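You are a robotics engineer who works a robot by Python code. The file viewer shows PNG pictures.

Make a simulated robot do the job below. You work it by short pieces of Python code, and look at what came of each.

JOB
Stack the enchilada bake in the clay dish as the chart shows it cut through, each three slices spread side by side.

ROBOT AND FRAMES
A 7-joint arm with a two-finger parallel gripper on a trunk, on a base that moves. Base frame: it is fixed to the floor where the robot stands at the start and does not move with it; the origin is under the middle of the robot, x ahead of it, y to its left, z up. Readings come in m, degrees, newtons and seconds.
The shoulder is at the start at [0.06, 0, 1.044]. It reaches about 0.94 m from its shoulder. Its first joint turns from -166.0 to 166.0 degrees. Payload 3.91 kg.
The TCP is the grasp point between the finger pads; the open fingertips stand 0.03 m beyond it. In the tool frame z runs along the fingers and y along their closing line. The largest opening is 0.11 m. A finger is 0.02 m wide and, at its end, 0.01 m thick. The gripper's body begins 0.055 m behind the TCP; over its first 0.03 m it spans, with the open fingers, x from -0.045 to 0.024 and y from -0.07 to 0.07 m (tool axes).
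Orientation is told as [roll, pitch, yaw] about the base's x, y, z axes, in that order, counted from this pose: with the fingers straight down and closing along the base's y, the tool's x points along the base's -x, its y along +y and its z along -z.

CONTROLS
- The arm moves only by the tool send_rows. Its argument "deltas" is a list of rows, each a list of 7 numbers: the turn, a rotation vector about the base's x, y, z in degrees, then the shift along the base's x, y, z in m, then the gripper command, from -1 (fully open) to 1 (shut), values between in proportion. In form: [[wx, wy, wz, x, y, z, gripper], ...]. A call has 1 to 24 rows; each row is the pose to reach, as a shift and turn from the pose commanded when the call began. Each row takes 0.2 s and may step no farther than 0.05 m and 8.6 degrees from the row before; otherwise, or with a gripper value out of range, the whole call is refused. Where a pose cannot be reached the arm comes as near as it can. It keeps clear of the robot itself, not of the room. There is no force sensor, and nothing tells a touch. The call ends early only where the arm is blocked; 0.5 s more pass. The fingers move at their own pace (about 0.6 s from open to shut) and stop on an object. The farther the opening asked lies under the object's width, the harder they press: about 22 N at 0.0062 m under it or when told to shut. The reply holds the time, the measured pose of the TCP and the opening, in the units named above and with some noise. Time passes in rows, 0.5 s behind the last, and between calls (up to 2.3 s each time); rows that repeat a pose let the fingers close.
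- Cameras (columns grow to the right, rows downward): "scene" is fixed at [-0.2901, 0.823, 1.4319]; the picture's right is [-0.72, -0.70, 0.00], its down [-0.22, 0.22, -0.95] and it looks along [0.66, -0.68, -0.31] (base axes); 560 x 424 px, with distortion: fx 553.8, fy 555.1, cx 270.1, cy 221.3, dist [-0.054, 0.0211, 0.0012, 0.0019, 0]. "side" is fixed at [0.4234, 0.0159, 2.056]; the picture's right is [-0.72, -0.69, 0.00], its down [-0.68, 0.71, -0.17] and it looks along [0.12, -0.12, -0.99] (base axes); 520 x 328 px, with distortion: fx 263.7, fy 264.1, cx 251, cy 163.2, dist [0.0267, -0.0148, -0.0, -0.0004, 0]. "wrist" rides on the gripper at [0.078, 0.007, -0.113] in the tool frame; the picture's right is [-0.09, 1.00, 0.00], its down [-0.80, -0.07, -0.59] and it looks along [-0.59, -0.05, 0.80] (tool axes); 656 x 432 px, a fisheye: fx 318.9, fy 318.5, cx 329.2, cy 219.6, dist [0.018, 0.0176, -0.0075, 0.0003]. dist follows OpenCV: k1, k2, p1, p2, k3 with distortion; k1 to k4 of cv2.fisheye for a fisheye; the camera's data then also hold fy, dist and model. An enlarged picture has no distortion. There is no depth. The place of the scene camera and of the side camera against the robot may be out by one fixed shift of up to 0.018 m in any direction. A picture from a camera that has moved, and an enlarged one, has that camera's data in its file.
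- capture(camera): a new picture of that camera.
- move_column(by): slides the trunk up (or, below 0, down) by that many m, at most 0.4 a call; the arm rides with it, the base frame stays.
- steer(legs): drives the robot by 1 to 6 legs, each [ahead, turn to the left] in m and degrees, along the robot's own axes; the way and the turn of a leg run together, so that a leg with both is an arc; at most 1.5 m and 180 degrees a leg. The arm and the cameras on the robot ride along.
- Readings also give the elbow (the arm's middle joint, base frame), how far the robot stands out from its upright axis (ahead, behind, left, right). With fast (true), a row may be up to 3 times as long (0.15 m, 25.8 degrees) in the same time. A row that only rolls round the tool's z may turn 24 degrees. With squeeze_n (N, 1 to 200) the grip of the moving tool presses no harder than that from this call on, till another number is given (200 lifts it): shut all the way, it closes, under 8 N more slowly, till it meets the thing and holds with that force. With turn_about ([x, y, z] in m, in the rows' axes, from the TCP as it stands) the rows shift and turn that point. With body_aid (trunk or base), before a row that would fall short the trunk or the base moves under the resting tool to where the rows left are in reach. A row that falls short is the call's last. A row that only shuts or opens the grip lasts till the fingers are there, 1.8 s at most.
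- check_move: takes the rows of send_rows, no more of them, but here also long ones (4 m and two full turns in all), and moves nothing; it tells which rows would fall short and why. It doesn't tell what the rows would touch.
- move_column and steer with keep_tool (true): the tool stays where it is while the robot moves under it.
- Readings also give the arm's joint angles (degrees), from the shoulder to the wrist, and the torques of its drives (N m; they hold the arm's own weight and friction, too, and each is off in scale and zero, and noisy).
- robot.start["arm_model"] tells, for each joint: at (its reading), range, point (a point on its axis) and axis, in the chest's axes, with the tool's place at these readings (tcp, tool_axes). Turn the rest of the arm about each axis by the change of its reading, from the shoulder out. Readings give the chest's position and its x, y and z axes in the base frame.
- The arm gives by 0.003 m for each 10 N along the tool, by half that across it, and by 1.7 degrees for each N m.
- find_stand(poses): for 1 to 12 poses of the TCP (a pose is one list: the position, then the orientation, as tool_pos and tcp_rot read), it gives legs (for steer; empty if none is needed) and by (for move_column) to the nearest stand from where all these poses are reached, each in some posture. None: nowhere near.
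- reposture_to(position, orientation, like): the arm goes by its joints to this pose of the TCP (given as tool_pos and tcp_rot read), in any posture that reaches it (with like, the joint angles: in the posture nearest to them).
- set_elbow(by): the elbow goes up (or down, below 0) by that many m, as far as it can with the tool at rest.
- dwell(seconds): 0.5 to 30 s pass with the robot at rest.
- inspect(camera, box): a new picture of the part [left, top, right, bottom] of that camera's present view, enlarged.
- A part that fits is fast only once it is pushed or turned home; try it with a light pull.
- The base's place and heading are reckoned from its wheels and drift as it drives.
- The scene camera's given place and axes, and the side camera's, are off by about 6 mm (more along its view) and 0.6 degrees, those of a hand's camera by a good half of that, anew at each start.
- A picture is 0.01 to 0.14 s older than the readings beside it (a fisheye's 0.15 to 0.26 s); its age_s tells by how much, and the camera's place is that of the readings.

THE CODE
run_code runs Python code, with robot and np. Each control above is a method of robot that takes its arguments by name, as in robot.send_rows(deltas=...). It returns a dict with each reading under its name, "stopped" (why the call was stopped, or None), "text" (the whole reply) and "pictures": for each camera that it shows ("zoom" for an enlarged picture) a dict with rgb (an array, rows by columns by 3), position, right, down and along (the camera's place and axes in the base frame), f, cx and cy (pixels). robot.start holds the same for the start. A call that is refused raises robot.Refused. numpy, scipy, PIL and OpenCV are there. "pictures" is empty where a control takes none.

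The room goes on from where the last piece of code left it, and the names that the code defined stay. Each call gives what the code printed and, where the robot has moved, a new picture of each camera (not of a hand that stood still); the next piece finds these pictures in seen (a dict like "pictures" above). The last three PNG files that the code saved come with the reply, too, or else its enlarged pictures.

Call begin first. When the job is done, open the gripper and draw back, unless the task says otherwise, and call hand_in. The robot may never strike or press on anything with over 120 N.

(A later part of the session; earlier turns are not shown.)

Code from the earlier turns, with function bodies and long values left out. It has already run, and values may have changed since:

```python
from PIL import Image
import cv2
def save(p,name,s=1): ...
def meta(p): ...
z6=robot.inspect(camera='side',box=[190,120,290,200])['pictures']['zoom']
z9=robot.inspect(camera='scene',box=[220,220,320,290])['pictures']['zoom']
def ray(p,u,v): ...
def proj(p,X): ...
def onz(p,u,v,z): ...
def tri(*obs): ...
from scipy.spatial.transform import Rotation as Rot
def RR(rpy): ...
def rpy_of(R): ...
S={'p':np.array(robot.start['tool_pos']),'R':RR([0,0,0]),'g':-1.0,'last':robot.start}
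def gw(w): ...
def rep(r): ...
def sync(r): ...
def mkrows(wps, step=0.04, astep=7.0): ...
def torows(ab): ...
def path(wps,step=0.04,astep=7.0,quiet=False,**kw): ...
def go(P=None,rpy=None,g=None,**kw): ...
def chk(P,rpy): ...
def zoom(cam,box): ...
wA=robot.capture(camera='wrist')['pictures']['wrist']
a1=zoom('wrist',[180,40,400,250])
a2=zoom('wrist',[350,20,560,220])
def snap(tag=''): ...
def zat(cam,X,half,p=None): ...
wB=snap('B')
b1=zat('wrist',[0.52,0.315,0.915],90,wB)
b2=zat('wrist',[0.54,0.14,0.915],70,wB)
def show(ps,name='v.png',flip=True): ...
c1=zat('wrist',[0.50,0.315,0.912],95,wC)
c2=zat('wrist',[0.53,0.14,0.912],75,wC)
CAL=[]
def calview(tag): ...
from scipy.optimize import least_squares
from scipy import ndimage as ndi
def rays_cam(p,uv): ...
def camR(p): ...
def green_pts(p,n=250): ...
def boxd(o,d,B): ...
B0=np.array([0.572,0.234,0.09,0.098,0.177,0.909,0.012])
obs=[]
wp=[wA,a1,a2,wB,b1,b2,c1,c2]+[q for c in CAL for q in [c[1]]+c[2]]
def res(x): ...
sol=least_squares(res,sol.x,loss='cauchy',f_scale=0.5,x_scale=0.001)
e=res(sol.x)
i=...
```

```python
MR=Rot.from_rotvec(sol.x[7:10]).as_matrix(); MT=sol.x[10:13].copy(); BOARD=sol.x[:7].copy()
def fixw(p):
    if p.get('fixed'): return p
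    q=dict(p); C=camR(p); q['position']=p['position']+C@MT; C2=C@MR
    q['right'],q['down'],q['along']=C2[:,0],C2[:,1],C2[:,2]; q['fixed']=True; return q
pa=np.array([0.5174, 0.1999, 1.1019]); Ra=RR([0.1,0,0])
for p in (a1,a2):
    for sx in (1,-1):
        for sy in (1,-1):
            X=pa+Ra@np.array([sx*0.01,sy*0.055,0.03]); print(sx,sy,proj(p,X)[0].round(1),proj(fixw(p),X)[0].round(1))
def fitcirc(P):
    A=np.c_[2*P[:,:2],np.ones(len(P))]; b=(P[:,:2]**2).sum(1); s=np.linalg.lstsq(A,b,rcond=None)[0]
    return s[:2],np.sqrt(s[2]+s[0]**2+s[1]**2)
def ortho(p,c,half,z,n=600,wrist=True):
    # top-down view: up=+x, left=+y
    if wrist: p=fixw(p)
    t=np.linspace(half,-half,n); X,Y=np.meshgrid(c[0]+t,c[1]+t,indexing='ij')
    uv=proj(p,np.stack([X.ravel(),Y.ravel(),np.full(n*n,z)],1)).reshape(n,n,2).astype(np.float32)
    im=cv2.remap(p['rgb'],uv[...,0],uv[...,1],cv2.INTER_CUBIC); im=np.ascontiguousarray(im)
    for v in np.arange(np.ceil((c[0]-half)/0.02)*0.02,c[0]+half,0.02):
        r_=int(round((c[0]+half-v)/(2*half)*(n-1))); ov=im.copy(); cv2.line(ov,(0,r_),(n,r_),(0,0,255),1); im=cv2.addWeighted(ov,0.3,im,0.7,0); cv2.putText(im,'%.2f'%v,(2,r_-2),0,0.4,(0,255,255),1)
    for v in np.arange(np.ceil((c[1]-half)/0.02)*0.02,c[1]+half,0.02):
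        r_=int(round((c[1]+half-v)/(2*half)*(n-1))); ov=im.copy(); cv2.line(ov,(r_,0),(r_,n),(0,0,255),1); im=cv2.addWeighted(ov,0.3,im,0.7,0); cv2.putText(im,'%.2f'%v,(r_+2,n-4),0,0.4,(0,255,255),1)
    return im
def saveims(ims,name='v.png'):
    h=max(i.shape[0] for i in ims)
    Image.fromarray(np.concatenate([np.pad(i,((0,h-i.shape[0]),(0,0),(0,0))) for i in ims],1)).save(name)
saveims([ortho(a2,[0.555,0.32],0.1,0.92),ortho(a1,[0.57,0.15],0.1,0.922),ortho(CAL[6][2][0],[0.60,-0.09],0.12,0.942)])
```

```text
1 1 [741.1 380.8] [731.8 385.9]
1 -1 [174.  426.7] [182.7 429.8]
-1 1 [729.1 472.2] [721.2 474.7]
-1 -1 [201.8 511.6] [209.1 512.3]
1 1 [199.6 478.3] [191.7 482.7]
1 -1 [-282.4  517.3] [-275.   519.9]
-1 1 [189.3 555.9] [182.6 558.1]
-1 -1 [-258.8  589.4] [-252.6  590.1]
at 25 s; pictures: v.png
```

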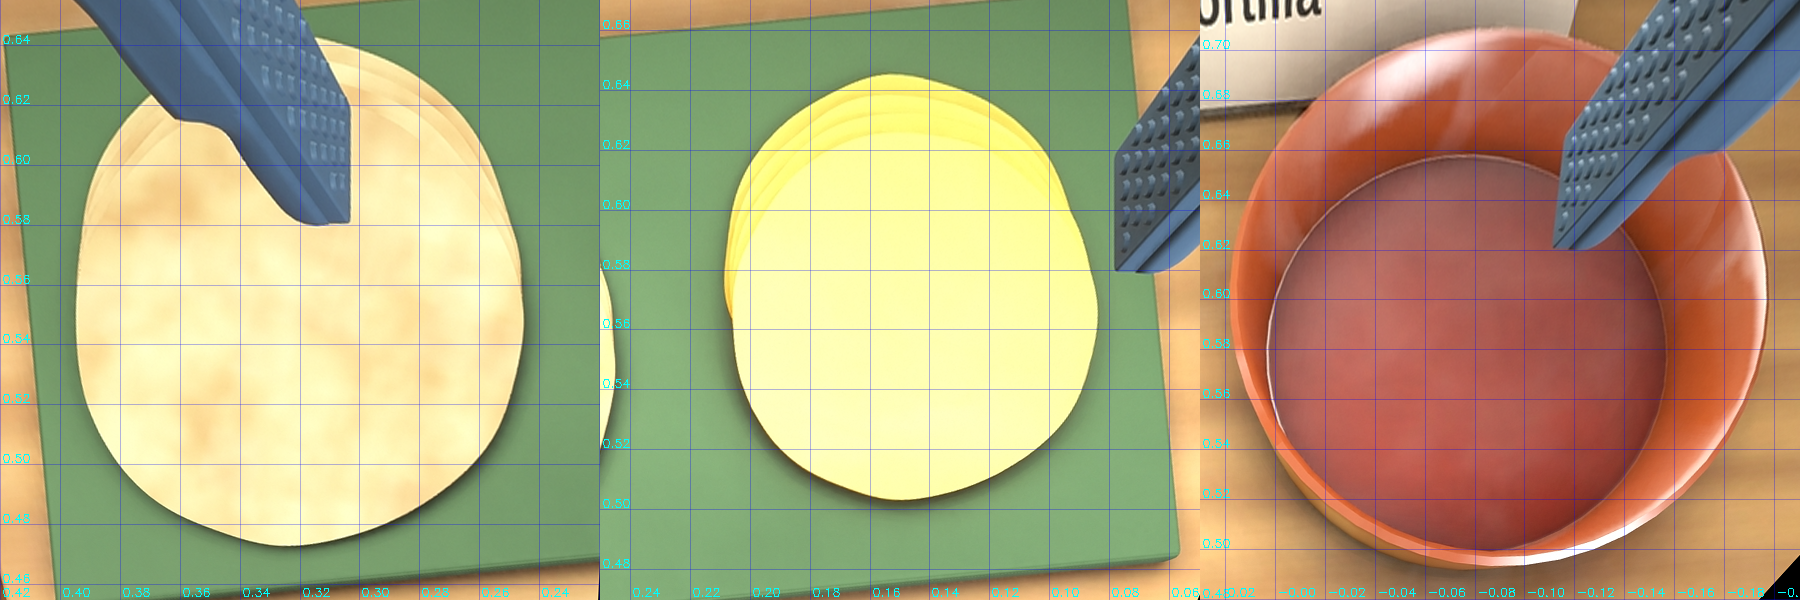

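```python
def sideview(p,A,Bp,z0,z1,ppm=6000,wrist=True):
    # project picture on the vertical plane through A,B (xy)
    if wrist: p=fixw(p)
    A=np.array(A);Bp=np.array(Bp);L=np.linalg.norm(Bp-A);W=int(L*ppm);H=int((z1-z0)*ppm)
    s=np.linspace(0,1,W); zz=np.linspace(z1,z0,H)
    P=np.zeros((H,W,3)); P[...,:2]=A+(Bp-A)*s[None,:,None]; P[...,2]=zz[:,None]
    uv=proj(p,P.reshape(-1,3)).reshape(H,W,2).astype(np.float32)
    im=np.ascontiguousarray(cv2.remap(p['rgb'],uv[...,0],uv[...,1],cv2.INTER_CUBIC))
    for v in np.arange(np.ceil(z0/0.005)*0.005,z1,0.005):
        r_=int(round((z1-v)/(z1-z0)*(H-1))); ov=im.copy(); cv2.line(ov,(0,r_),(W,r_),(0,0,255),1); im=cv2.addWeighted(ov,0.35,im,0.65,0); cv2.putText(im,'%.3f'%v,(2,r_-2),0,0.4,(255,0,255),1)
    return im
ims=[sideview(c1,[0.473,0.40],[0.473,0.24],0.90,0.935),sideview(CAL[0][2][1],[0.548,0.41],[0.548,0.25],0.90,0.935),sideview(c2,[0.503,0.22],[0.503,0.06],0.90,0.935),sideview(c2,[0.565,0.22],[0.565,0.06],0.90,0.935)]
w=min(i.shape[1] for i in ims)
Image.fromarray(np.concatenate([i[:,:w] for i in ims],0)).save('v.png')
# dish circles
def circfit(obs,x0):
    def f(x):
        out=[]
        for p,pts in obs:
            t=np.linspace(0,2*np.pi,1500); C=np.stack([x[0]+x[3]*np.cos(t),x[1]+x[3]*np.sin(t),np.full_like(t,x[2])],1)
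            o=p['position']
            for u,v in pts:
                X=onz(p,u,v,x[2]); out.append(np.hypot(X[0]-x[0],X[1]-x[1])-x[3])
        return np.array(out)*1000
    s=least_squares(f,x0,x_scale=0.001); return s.x,np.abs(s.fun).max()
print('rim',circfit([(z9,[(41,192),(284,99),(527,180),(280,274),(130,256),(450,246),(135,119),(440,120)]),(z6,[(150,170),(254,69),(355,169),(254,270)])],[0.6,-0.09,0.94,0.1]))
print('sauce',circfit([(z9,[(97,229),(280,181),(473,229),(180,192),(390,193)]),(z6,[(169,175),(254,91),(338,174),(254,258)])],[0.6,-0.09,0.91,0.09]))
```

```text
rim (array([ 0.6034, -0.0927,  0.9416,  0.1069]), np.float64(2.6045678858174077))
sauce (array([ 0.6036, -0.0931,  0.9058,  0.0913]), np.float64(1.8395348982735427))
at 25 s; pictures: v.png
```

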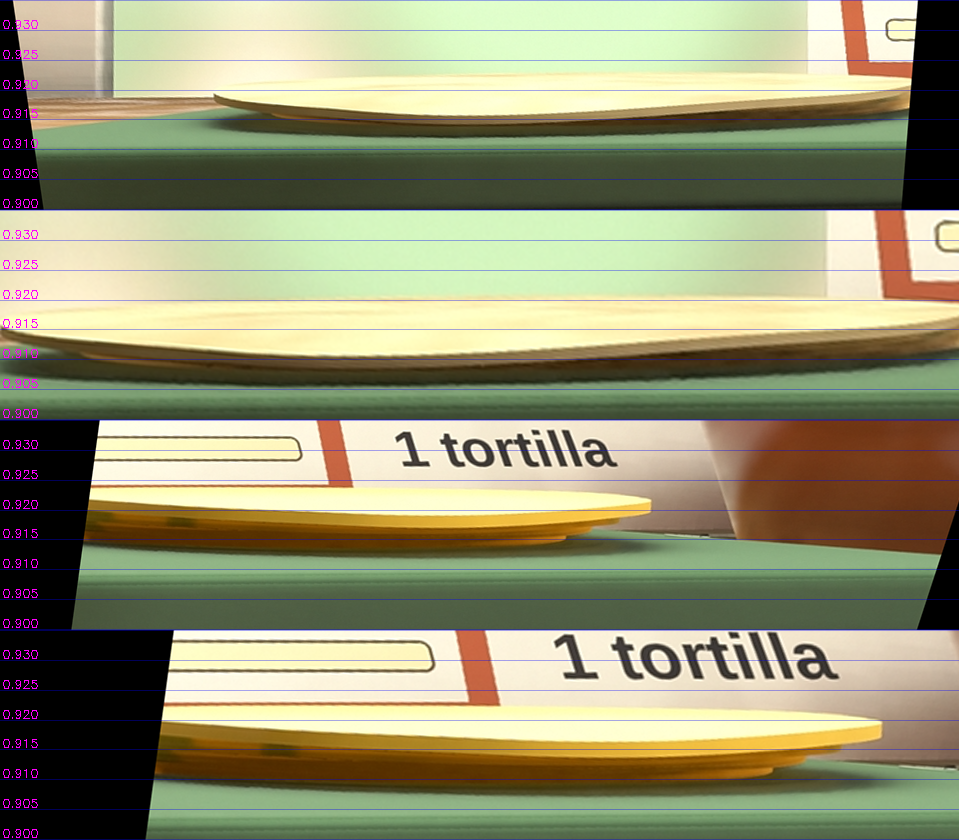

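```python
go([0.55,0.22,1.03],[0,-10,-40],quiet=True)
go([0.56,0.21,0.985],[0,-25,-70],quiet=True)
wJ=snap('J'); rep(S['last'])
j1=zat('wrist',[0.57,0.2,0.917],55,wJ); j2=zat('wrist',[0.575,0.16,0.917],110,wJ)
show([j1,j2])
```

```text
t 28.9 pos [0.559, 0.2114, 0.9849] rot [0.0, -25.0, -69.9] w 0.11 q [-37.8, 34.2, -8.3, 90.7, -22.6, 62.2, 112.5]
at 29 s; pictures: scene, wrist, side, v.png
```

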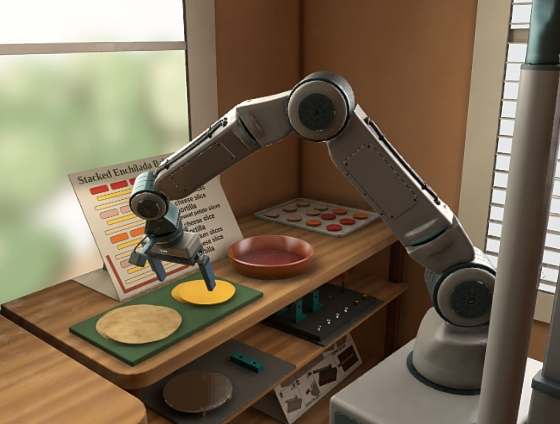

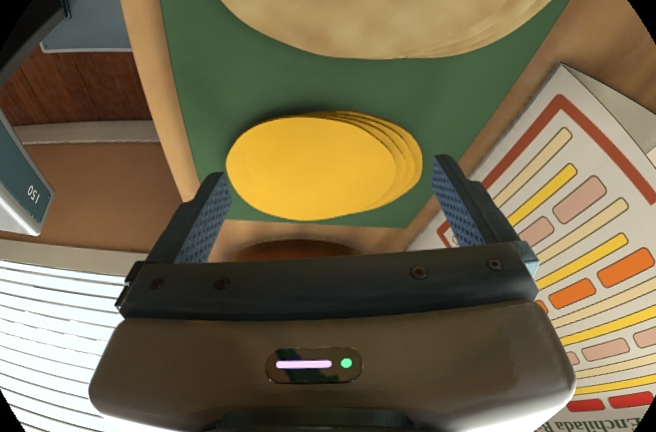

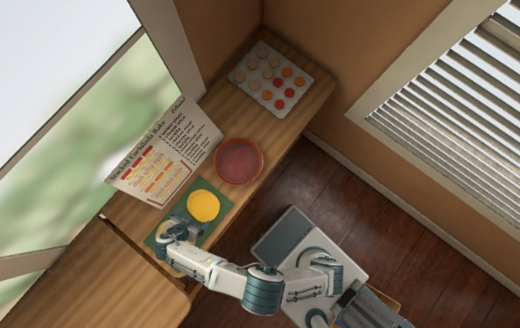

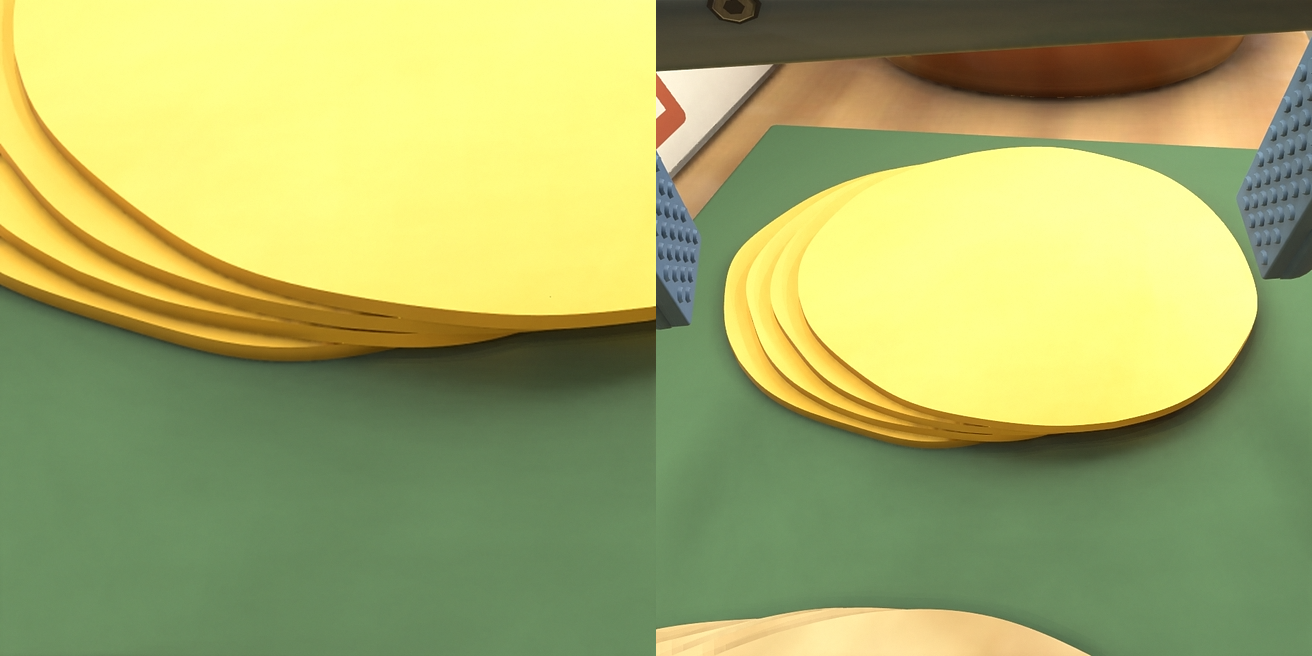

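```python
go([0.53,0.23,1.02],[0,0,0],quiet=True)
go([0.505,0.228,0.96],[0,0,0],g=gw(0.01))
for z in [0.950,0.946,0.945,0.944,0.943,0.942,0.941,0.940,0.939]:
    r=go([0.505,0.228,z],quiet=True)
    r=robot.dwell(seconds=0.5)
    print(z,r['tool_pos'],r['tcp_rot'],r['joint torques'],r['chest position'][2])
k1=zat('wrist',[0.505,0.228,0.912],50); k2=zat('scene',[0.505,0.228,0.92],45)
show([k1]); 
for z in [0.941,0.943,0.945,0.95]:
    r=go([0.505,0.228,z],quiet=True)
    r=robot.dwell(seconds=0.5)
    print(z,r['tool_pos'],r['tcp_rot'],r['joint torques'])
saveims([k1['rgb'][::-1,::-1],k2['rgb']])
```

```text
t 32.5 pos [0.5058, 0.2261, 0.9583] rot [0.2, 0.1, 0.3] w 0.01 q [-13.7, 28.6, 17.1, 103.1, -10.3, 49.8, 35.3]  
0.95 [0.5043, 0.227, 0.9484] [0.2, 0.1, 0.3] [0.59, -17.01, 1.84, -7.04, -0.2, 0.07, 0.16] 1.0439
0.946 [0.5062, 0.2281, 0.946] [0.2, 0.1, 0.3] [0.5, -16.94, 1.68, -6.89, -0.21, 0.04, 0.17] 1.0439
0.945 [0.5049, 0.2275, 0.9442] [0.2, 0.1, 0.2] [0.72, -17.21, 2.05, -6.98, -0.16, 0.0, 0.17] 1.0439
0.944 [0.5051, 0.2284, 0.9436] [0.2, 0.1, 0.3] [0.59, -17.07, 1.83, -6.79, -0.18, 0.02, 0.15] 1.0439
0.943 [0.505, 0.23, 0.9425] [0.2, 0.1, 0.3] [0.55, -17.21, 1.92, -6.84, -0.21, 0.02, 0.18] 1.0439
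0.942 [0.5051, 0.2301, 0.9423] [0.1, 0.0, 0.2] [0.45, -15.81, 1.87, -6.06, -0.15, 0.08, 0.19] 1.0439
0.941 [0.5051, 0.2301, 0.9423] [0.1, 0.0, 0.2] [0.66, -15.82, 1.8, -5.97, -0.15, 0.07, 0.17] 1.0439
0.94 [0.505, 0.2302, 0.9423] [0.1, 0.0, 0.2] [0.08, -13.97, 1.41, -4.97, -0.14, -0.03, 0.19] 1.044
0.939 [0.505, 0.2302, 0.9423] [0.1, 0.0, 0.2] [0.3, -12.59, 1.45, -4.48, -0.11, -0.13, 0.16] 1.0439
0.941 [0.505, 0.23, 0.9423] [0.2, 0.0, 0.3] [0.67, -14.64, 1.56, -4.8, -0.12, 0.34, 0.14]
0.943 [0.5049, 0.2287, 0.9432] [0.2, 0.1, 0.1] [0.65, -17.01, 1.83, -6.9, -0.2, 0.04, 0.16]
0.945 [0.5053, 0.2267, 0.9447] [0.2, 0.1, 0.2] [0.48, -16.64, 1.76, -6.75, -0.19, 0.04, 0.16]
0.95 [0.504, 0.2281, 0.9498] [0.2, 0.1, 0.2] [0.4, -16.55, 1.77, -6.92, -0.2, 0.01, 0.15]
at 45 s; pictures: scene, wrist, side, v.png
```

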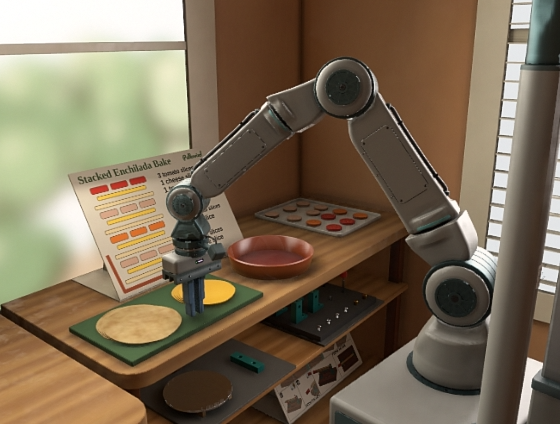

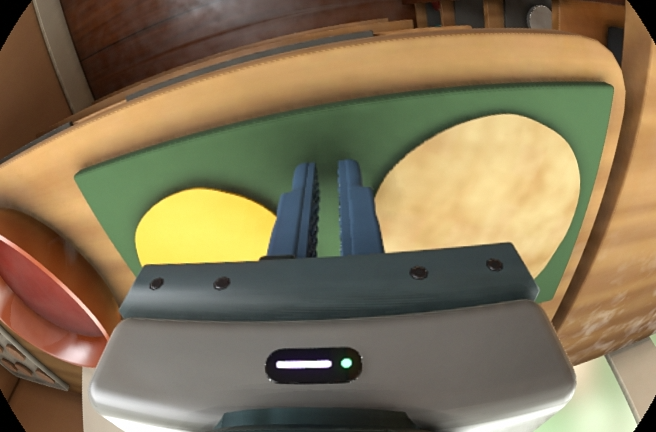

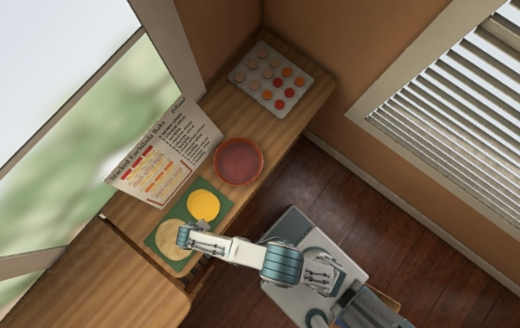

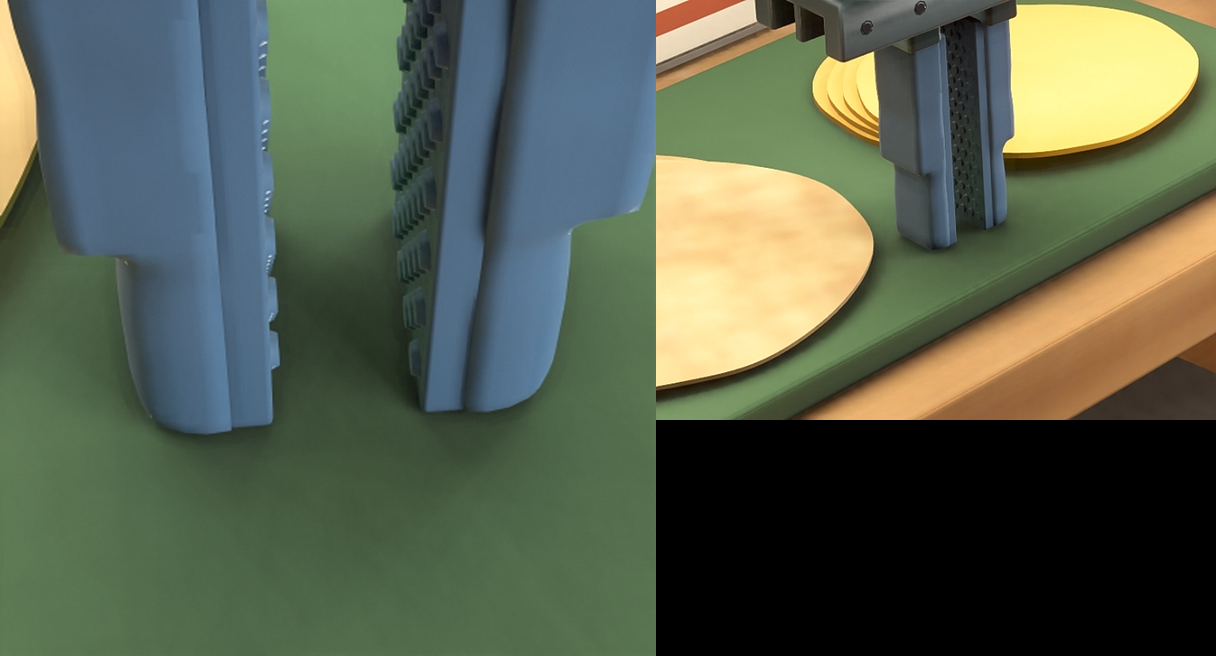

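```python
AM=robot.start['arm_model']
def jac(r):
    q=np.radians(np.array(r['joint angles'])-AM['at']); Rm=np.eye(3); t=np.zeros(3); ax=[];pt=[]
    for i in range(7):
        a=np.array(AM['axis'][i]); p=np.array(AM['point'][i])
        ax.append(Rm@a); pt.append(Rm@p+t)
        Ri=Rot.from_rotvec(a*q[i]).as_matrix(); t=Rm@(p-Ri@p)+t; Rm=Rm@Ri
    tcp=Rm@np.array(AM['tcp'])+t
    return np.stack([np.cross(a,tcp-p) for a,p in zip(ax,pt)],0)
TW=1/np.array([0.15,0.25,0.15,0.12,0.05,0.1,0.05])
def fz(r,tau0):
    J=jac(r)[:,2]*TW; d=(np.array(r['joint torques'])-tau0)*TW
    return float(-(J@d)/(J@J))
def hold(n=1,g=None,**kw):
    return path([(None,None,g)]*n,quiet=True,**kw)
def touch(xy,zstart,zmin,F=4.0,dz=0.001,verbose=True):
    go([*xy,zstart],quiet=True); r=robot.dwell(seconds=0.5); r2=robot.dwell(seconds=0.5)
    tau0=(np.array(r['joint torques'])+r2['joint torques'])/2; S['tau0']=tau0
    z=zstart
    while z>zmin+1e-6:
        z-=dz; r=go([*xy,z],quiet=True); f=fz(r,tau0)
        if verbose: print('cmd %.4f'%z,r['tool_pos'],'f %.1f'%f)
        if f>F: break
    return r,f
go([0.505,0.228,0.975],quiet=True)
go([0.548,0.320,0.975],[0,0,0],g=gw(0.06))
r,f=touch([0.548,0.320],0.954,0.943,F=4)
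for w in (0.055,0.05,0.045):
    r=hold(2,gw(w)); print(r['tool_pos'],r['grip_width'],'f %.1f'%fz(r,S['tau0']))
def look(X,hs=55,hw=120):
    a=zat('wrist',X,hw); b=zat('scene',X,hs)
    saveims([a['rgb'][::-1,::-1],cv2.resize(b['rgb'],None,fx=656/420,fy=656/420,interpolation=cv2.INTER_CUBIC)]); return a,b
look([0.548,0.32,0.92])
```

```text
t 46.7 pos [0.5463, 0.3202, 0.9742] rot [0.1, 0.2, 0.1] w 0.0604 q [-22.6, 38.4, 16.5, 82.9, -11.4, 60.5, 41.2]  
cmd 0.9530 [0.5466, 0.3199, 0.9521] f 0.0
cmd 0.9520 [0.5465, 0.3217, 0.9512] f 0.5
cmd 0.9510 [0.5473, 0.3208, 0.9511] f -0.2
cmd 0.9500 [0.5477, 0.3205, 0.95] f 0.6
cmd 0.9490 [0.5469, 0.3206, 0.9496] f 0.7
cmd 0.9480 [0.5468, 0.3206, 0.9495] f 2.0
cmd 0.9470 [0.5468, 0.3206, 0.9494] f 4.2
[0.5468, 0.3201, 0.9491] 0.0548 f 4.3
[0.5471, 0.3208, 0.9492] 0.0486 f 4.4
[0.5469, 0.3206, 0.9491] 0.0442 f 4.2
at 56 s; pictures: scene, wrist, side, v.png
```

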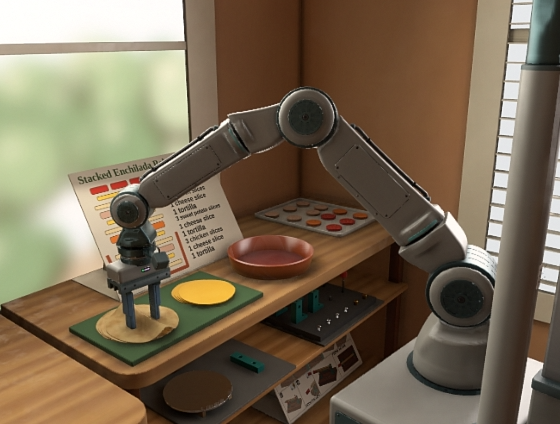

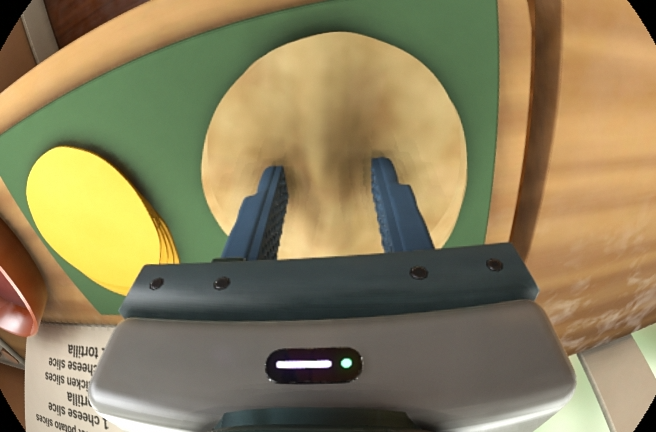

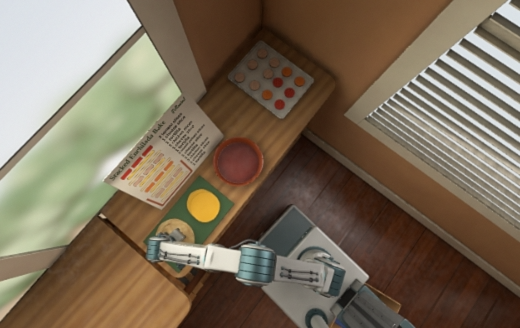

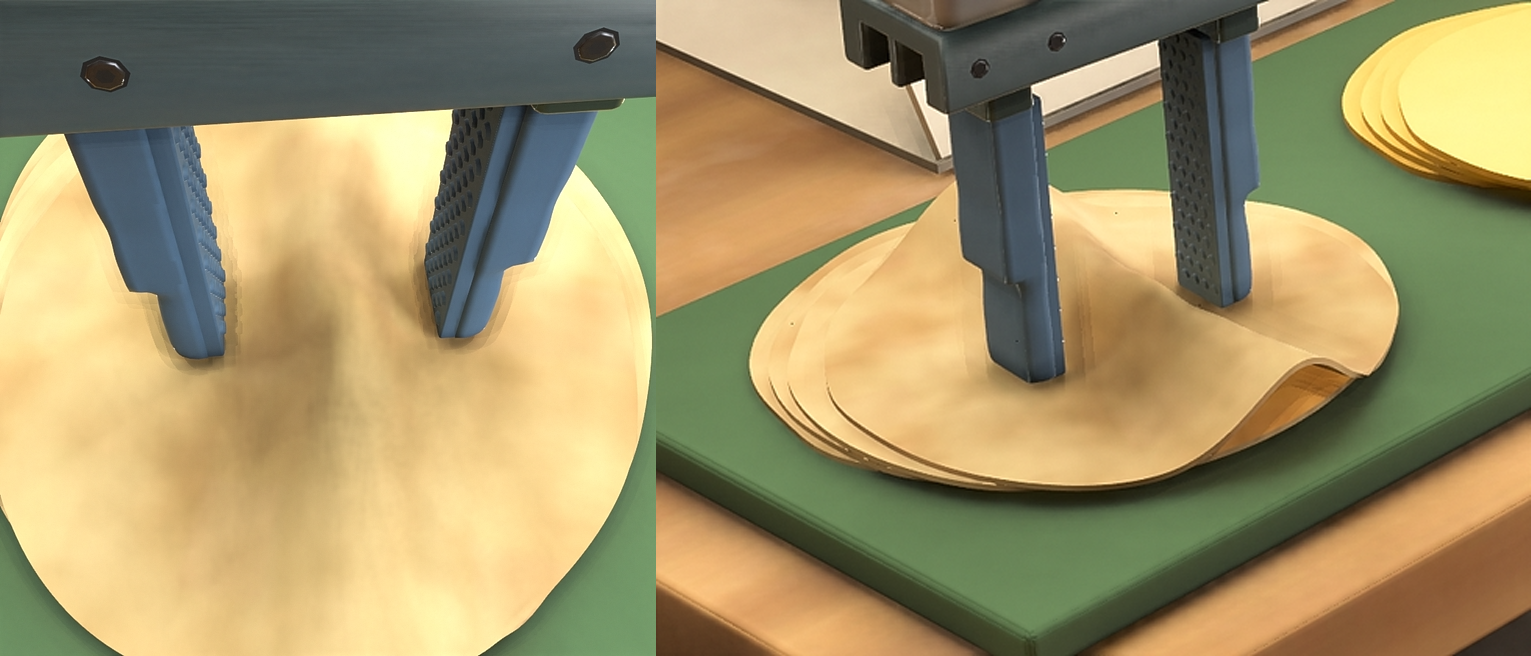

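```python
for w in (0.038,0.031,0.024):
    r=hold(2,gw(w)); print(r['tool_pos'],r['grip_width'],'f %.1f'%fz(r,S['tau0']))
a=zat('wrist',[0.548,0.32,0.92],130); b=zat('scene',[0.548,0.32,0.92],55); c=zat('scene',[0.48,0.32,0.925],22)
saveims([a['rgb'][::-1,::-1],b['rgb'],c['rgb']])
```

```text
[0.547, 0.3208, 0.9491] 0.0373 f 4.3
[0.5467, 0.3206, 0.9492] 0.0304 f 4.8
[0.5469, 0.3208, 0.9491] 0.0237 f 4.4
at 58 s; pictures: scene, wrist, side, v.png
```

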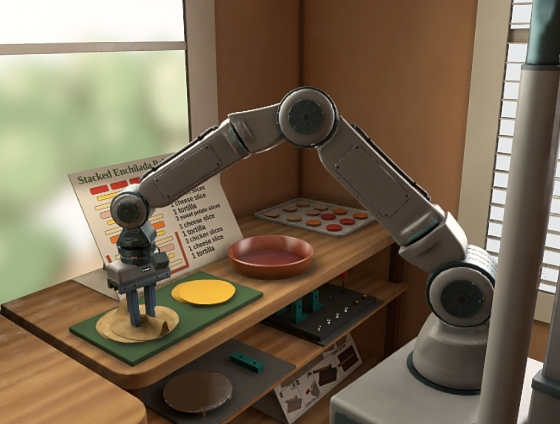

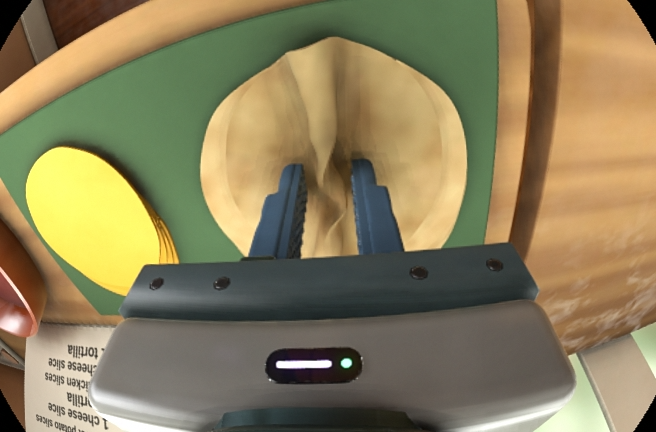

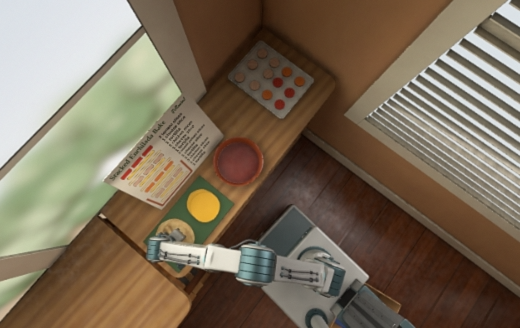

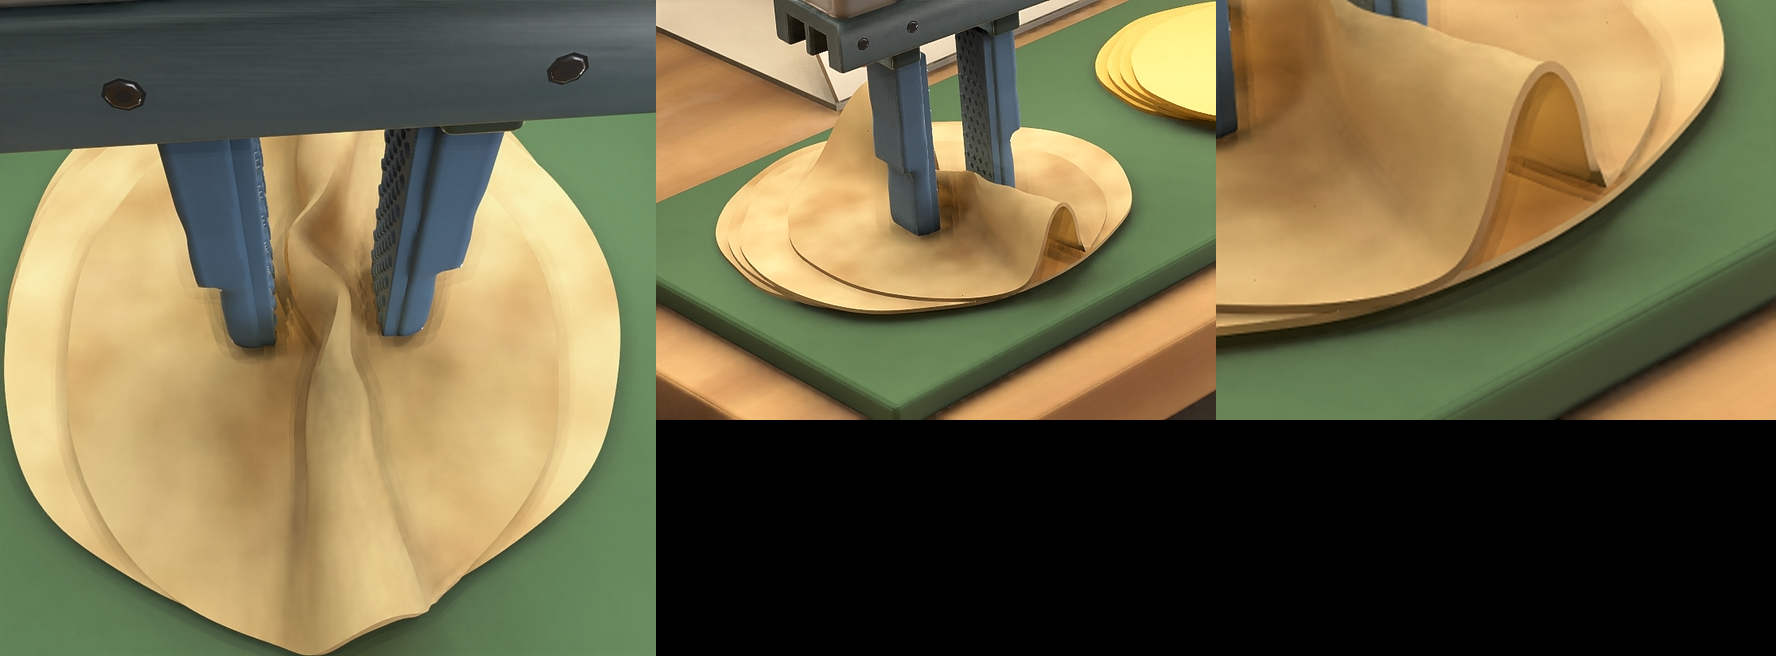

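```python
for w in (0.017,0.011,0.006):
    r=hold(2,gw(w),squeeze_n=6); print(r['tool_pos'],r['grip_width'],'f %.1f'%fz(r,S['tau0']))
a=zat('wrist',[0.548,0.32,0.92],70); b=zat('scene',[0.548,0.32,0.92],55)
saveims([a['rgb'][::-1,::-1],b['rgb']])
```

```text
[0.5483, 0.319, 0.9485] 0.0173 f 4.3
[0.5486, 0.3194, 0.9486] 0.0097 f 4.3
[0.548, 0.3211, 0.9493] 0.0052 f 4.5
at 63 s; pictures: scene, wrist, side, v.png
```

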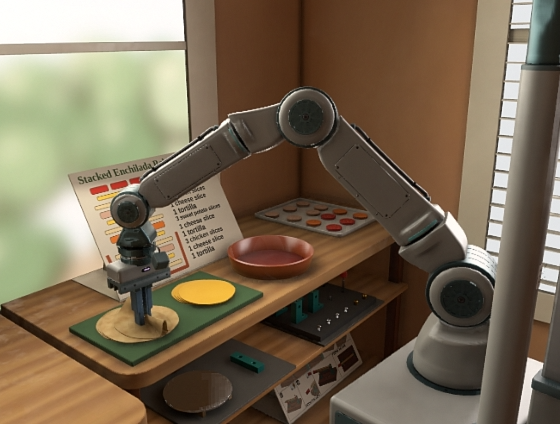

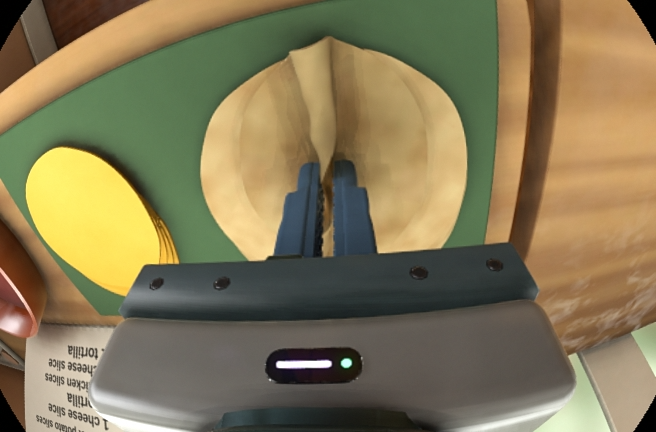

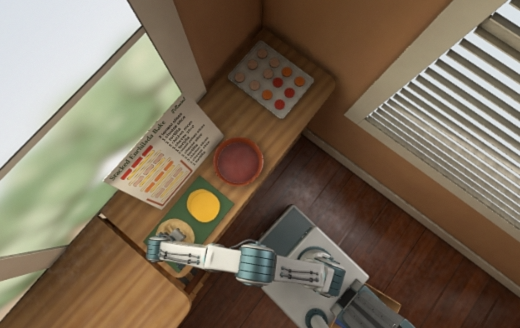

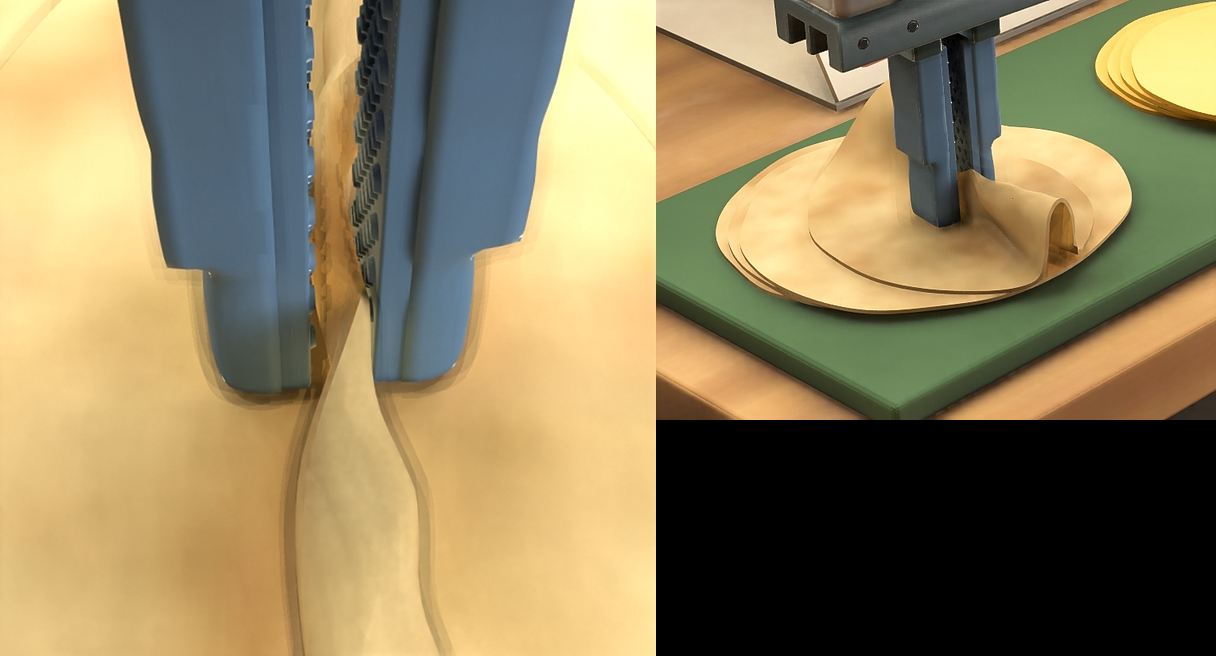

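```python
r=hold(3,gw(0.002),squeeze_n=5); print(r['tool_pos'],r['grip_width'],'f %.1f'%fz(r,S['tau0']))
r=go([0.548,0.32,0.98],step=0.006); print('f %.1f'%fz(r,S['tau0']))
robot.dwell(seconds=0.5)
look([0.548,0.32,0.935])
```

```text
[0.5479, 0.321, 0.9493] 0.004 f 4.2
t 65.6 pos [0.5475, 0.3207, 0.9785] rot [-0.1, -0.2, 0.1] w 0.0035 q [-23.0, 38.0, 16.0, 82.5, -11.3, 60.9, 41.2]  
f -1.0
at 66 s; pictures: scene, wrist, side, v.png
```

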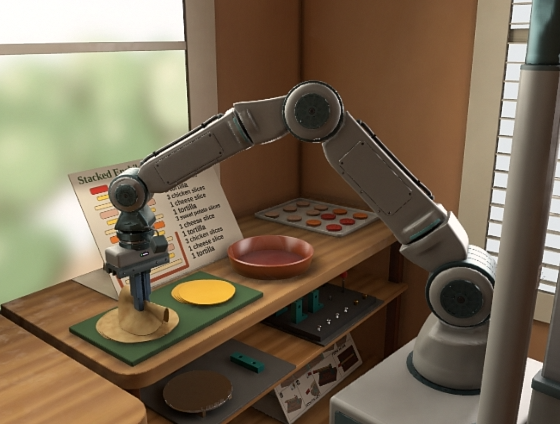

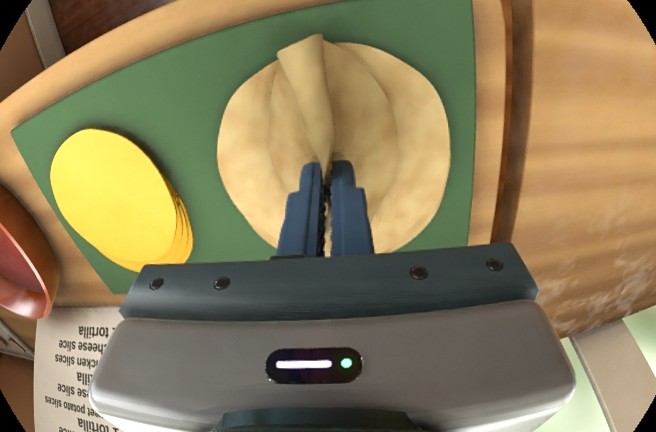

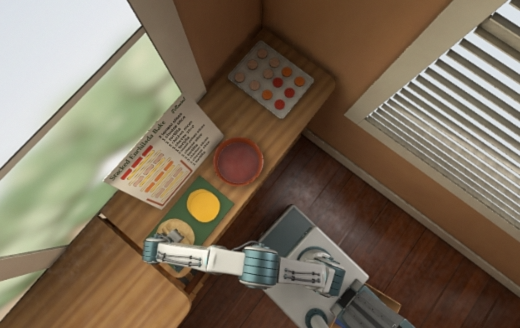

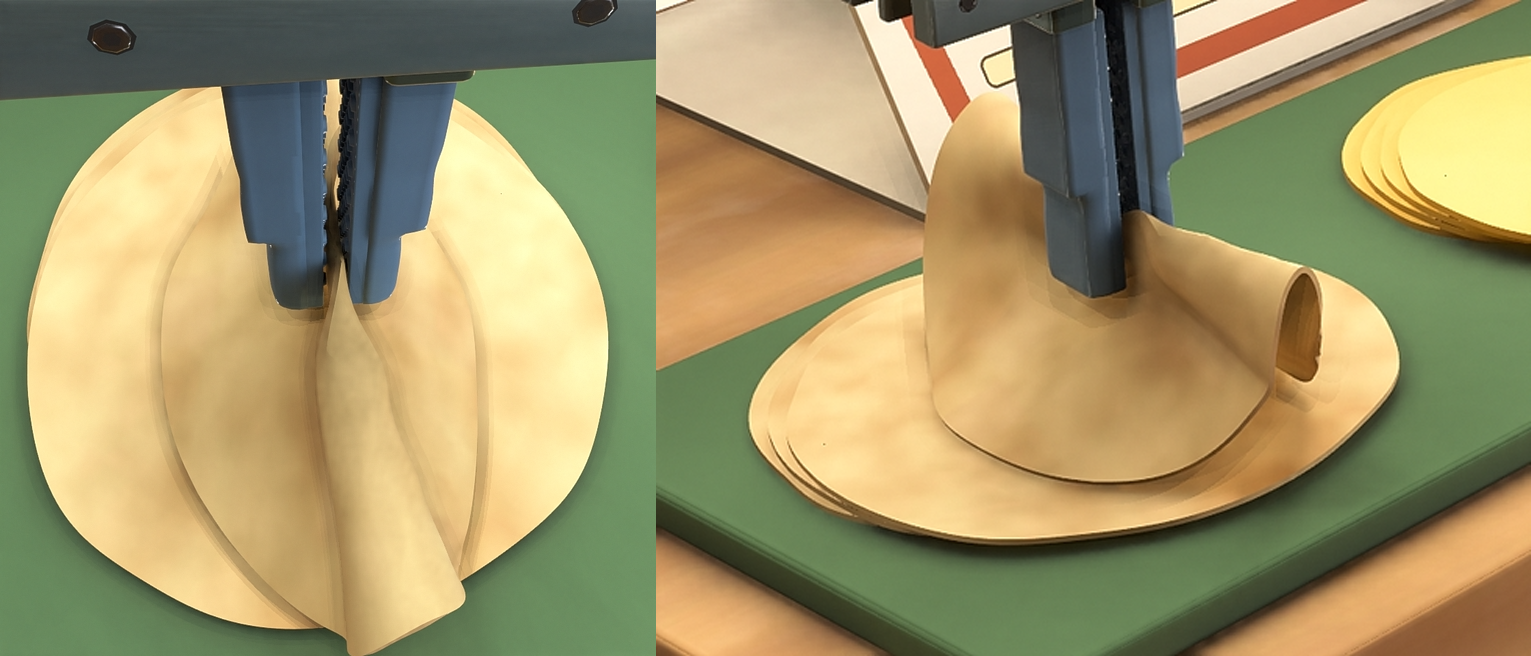

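```python
DISH=np.array([0.599,-0.089])
path([([0.548,0.32,1.035],None,None,0.015),([*DISH,1.035],None,None,0.025),([*DISH,0.985],None,None,0.012)])
robot.dwell(seconds=0.5)
look([*DISH,0.93],hs=55,hw=130)
```

```text
t 72.6 pos [0.5974, -0.0895, 0.9829] rot [-0.1, -0.2, 0.1] w 0.0035 q [18.1, 32.0, 12.0, 91.9, -7.5, 56.8, -3.7]
at 73 s; pictures: scene, wrist, side, v.png
```

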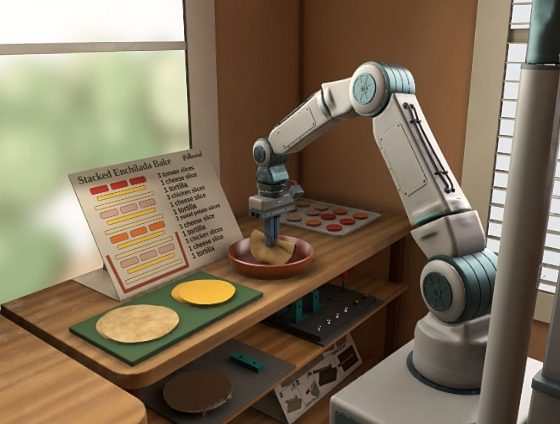

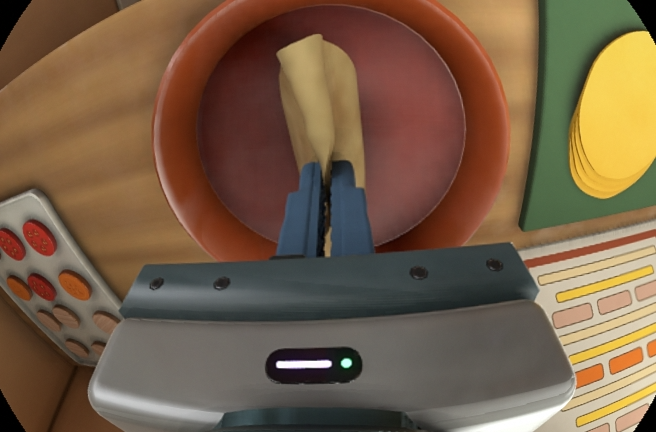

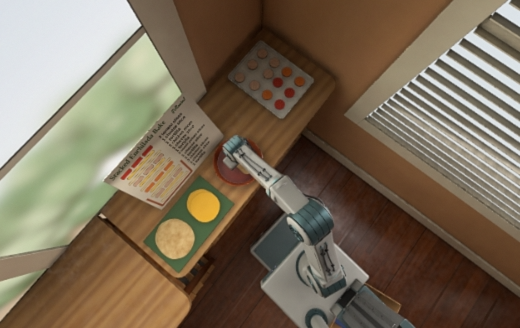

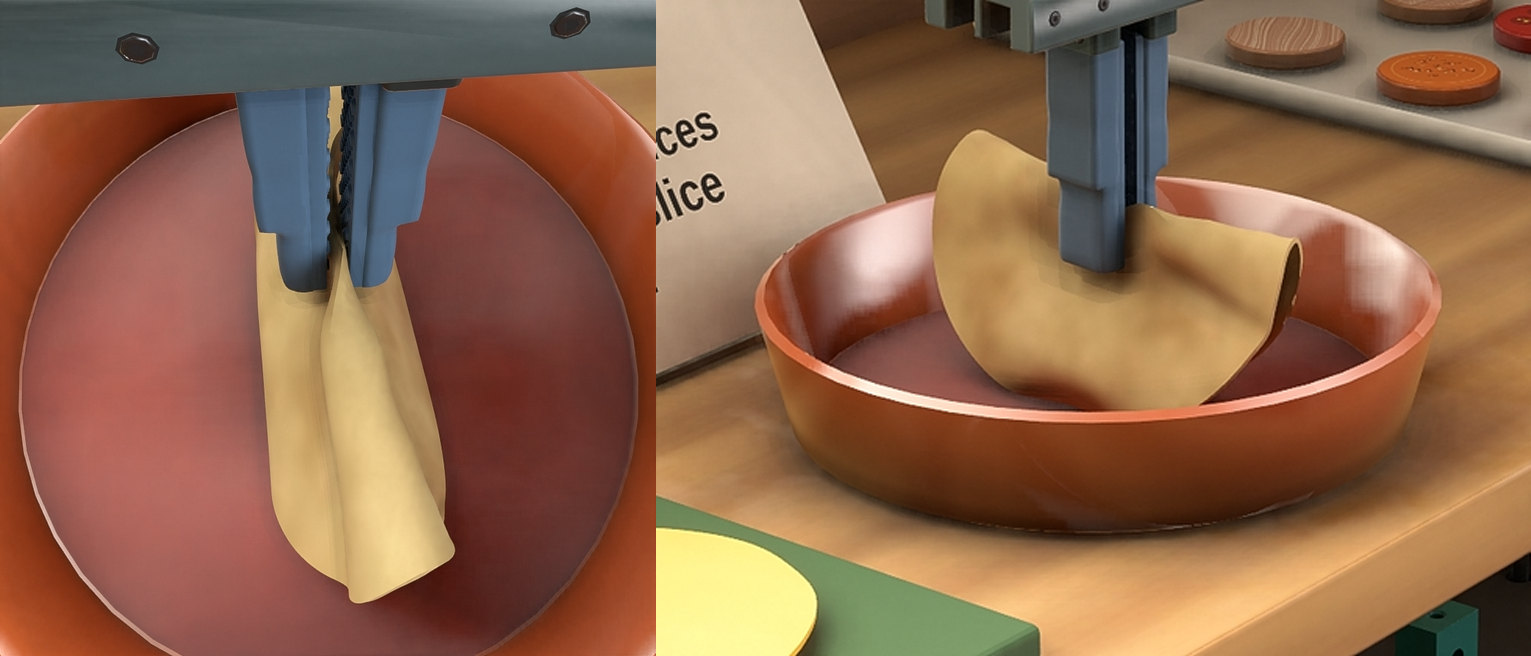

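```python
go([*DISH,0.972],step=0.004)
robot.dwell(seconds=0.5)
look([*DISH,0.93],hs=55,hw=130)
```

```text
t 74.4 pos [0.5983, -0.0896, 0.971] rot [-0.1, -0.2, 0.1] w 0.0035 q [17.8, 33.1, 11.8, 92.2, -7.7, 55.3, -3.4]
at 75 s; pictures: scene, wrist, side, v.png
```

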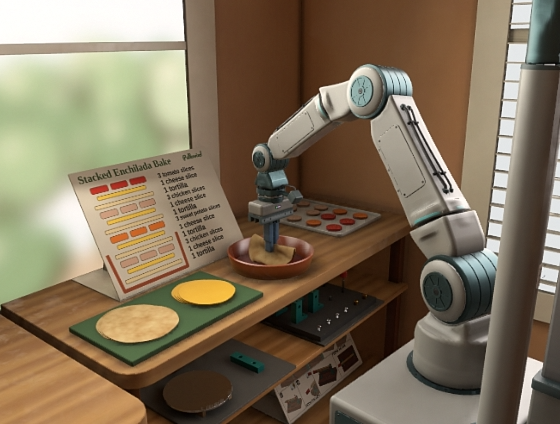

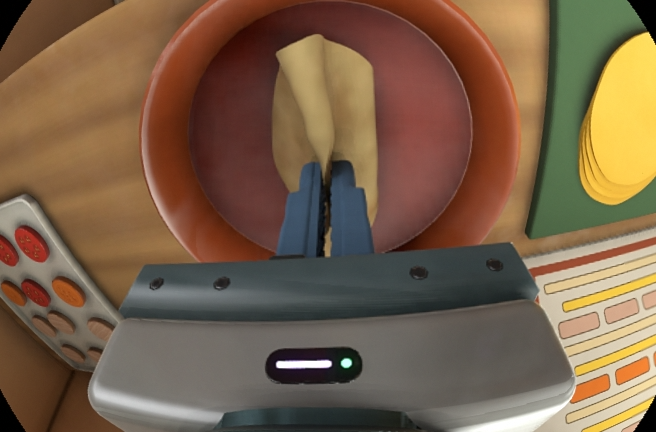

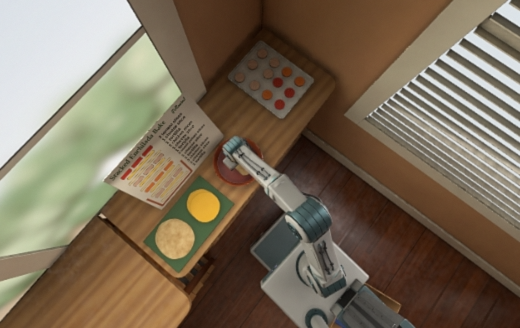

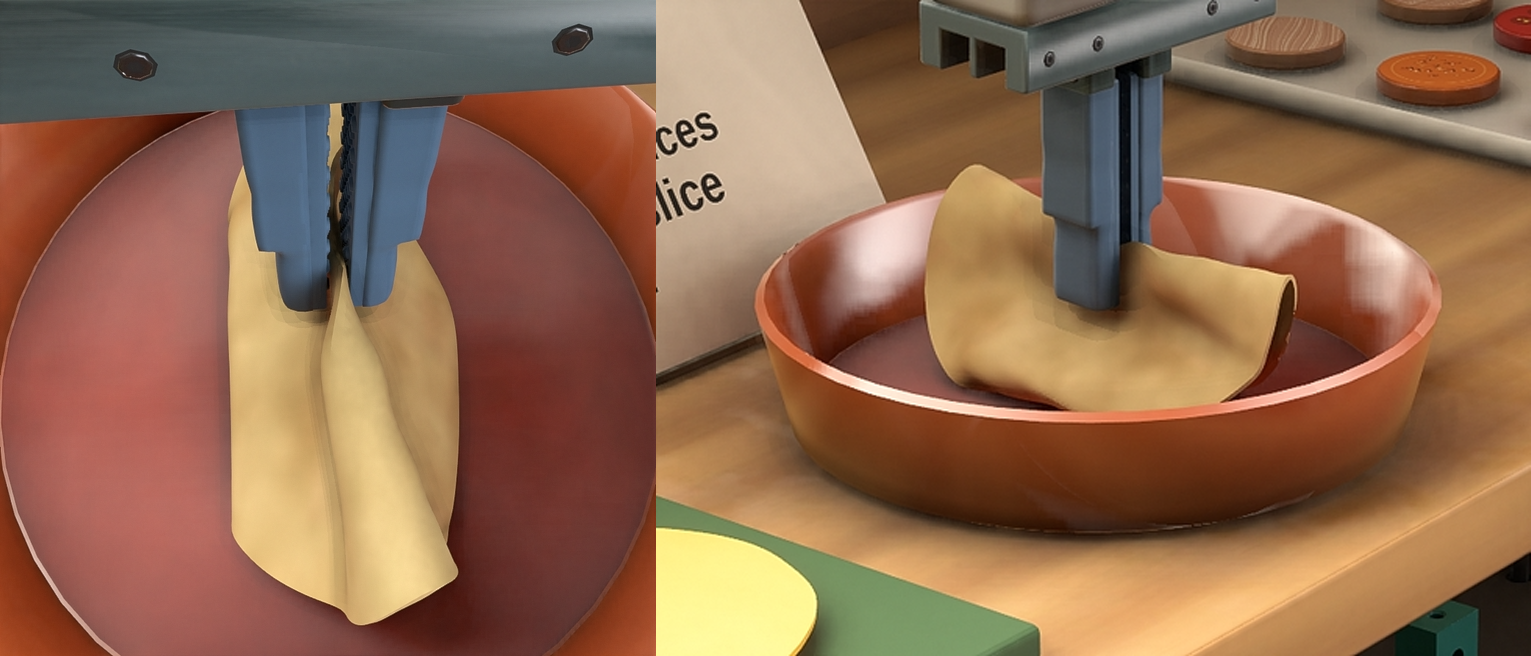

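```python
go([*DISH,1.02],step=0.012,quiet=True)
go([*DISH,1.02],[0,0,-46],astep=6)
robot.dwell(seconds=0.5)
look([*DISH,0.96],hs=55,hw=130)
```

```text
t 78.3 pos [0.5985, -0.0879, 1.0189] rot [0.0, -0.1, -46.1] w 0.0038 q [10.5, 29.4, 1.7, 89.0, -1.0, 61.5, 37.6]
at 79 s; pictures: scene, wrist, side, v.png
```

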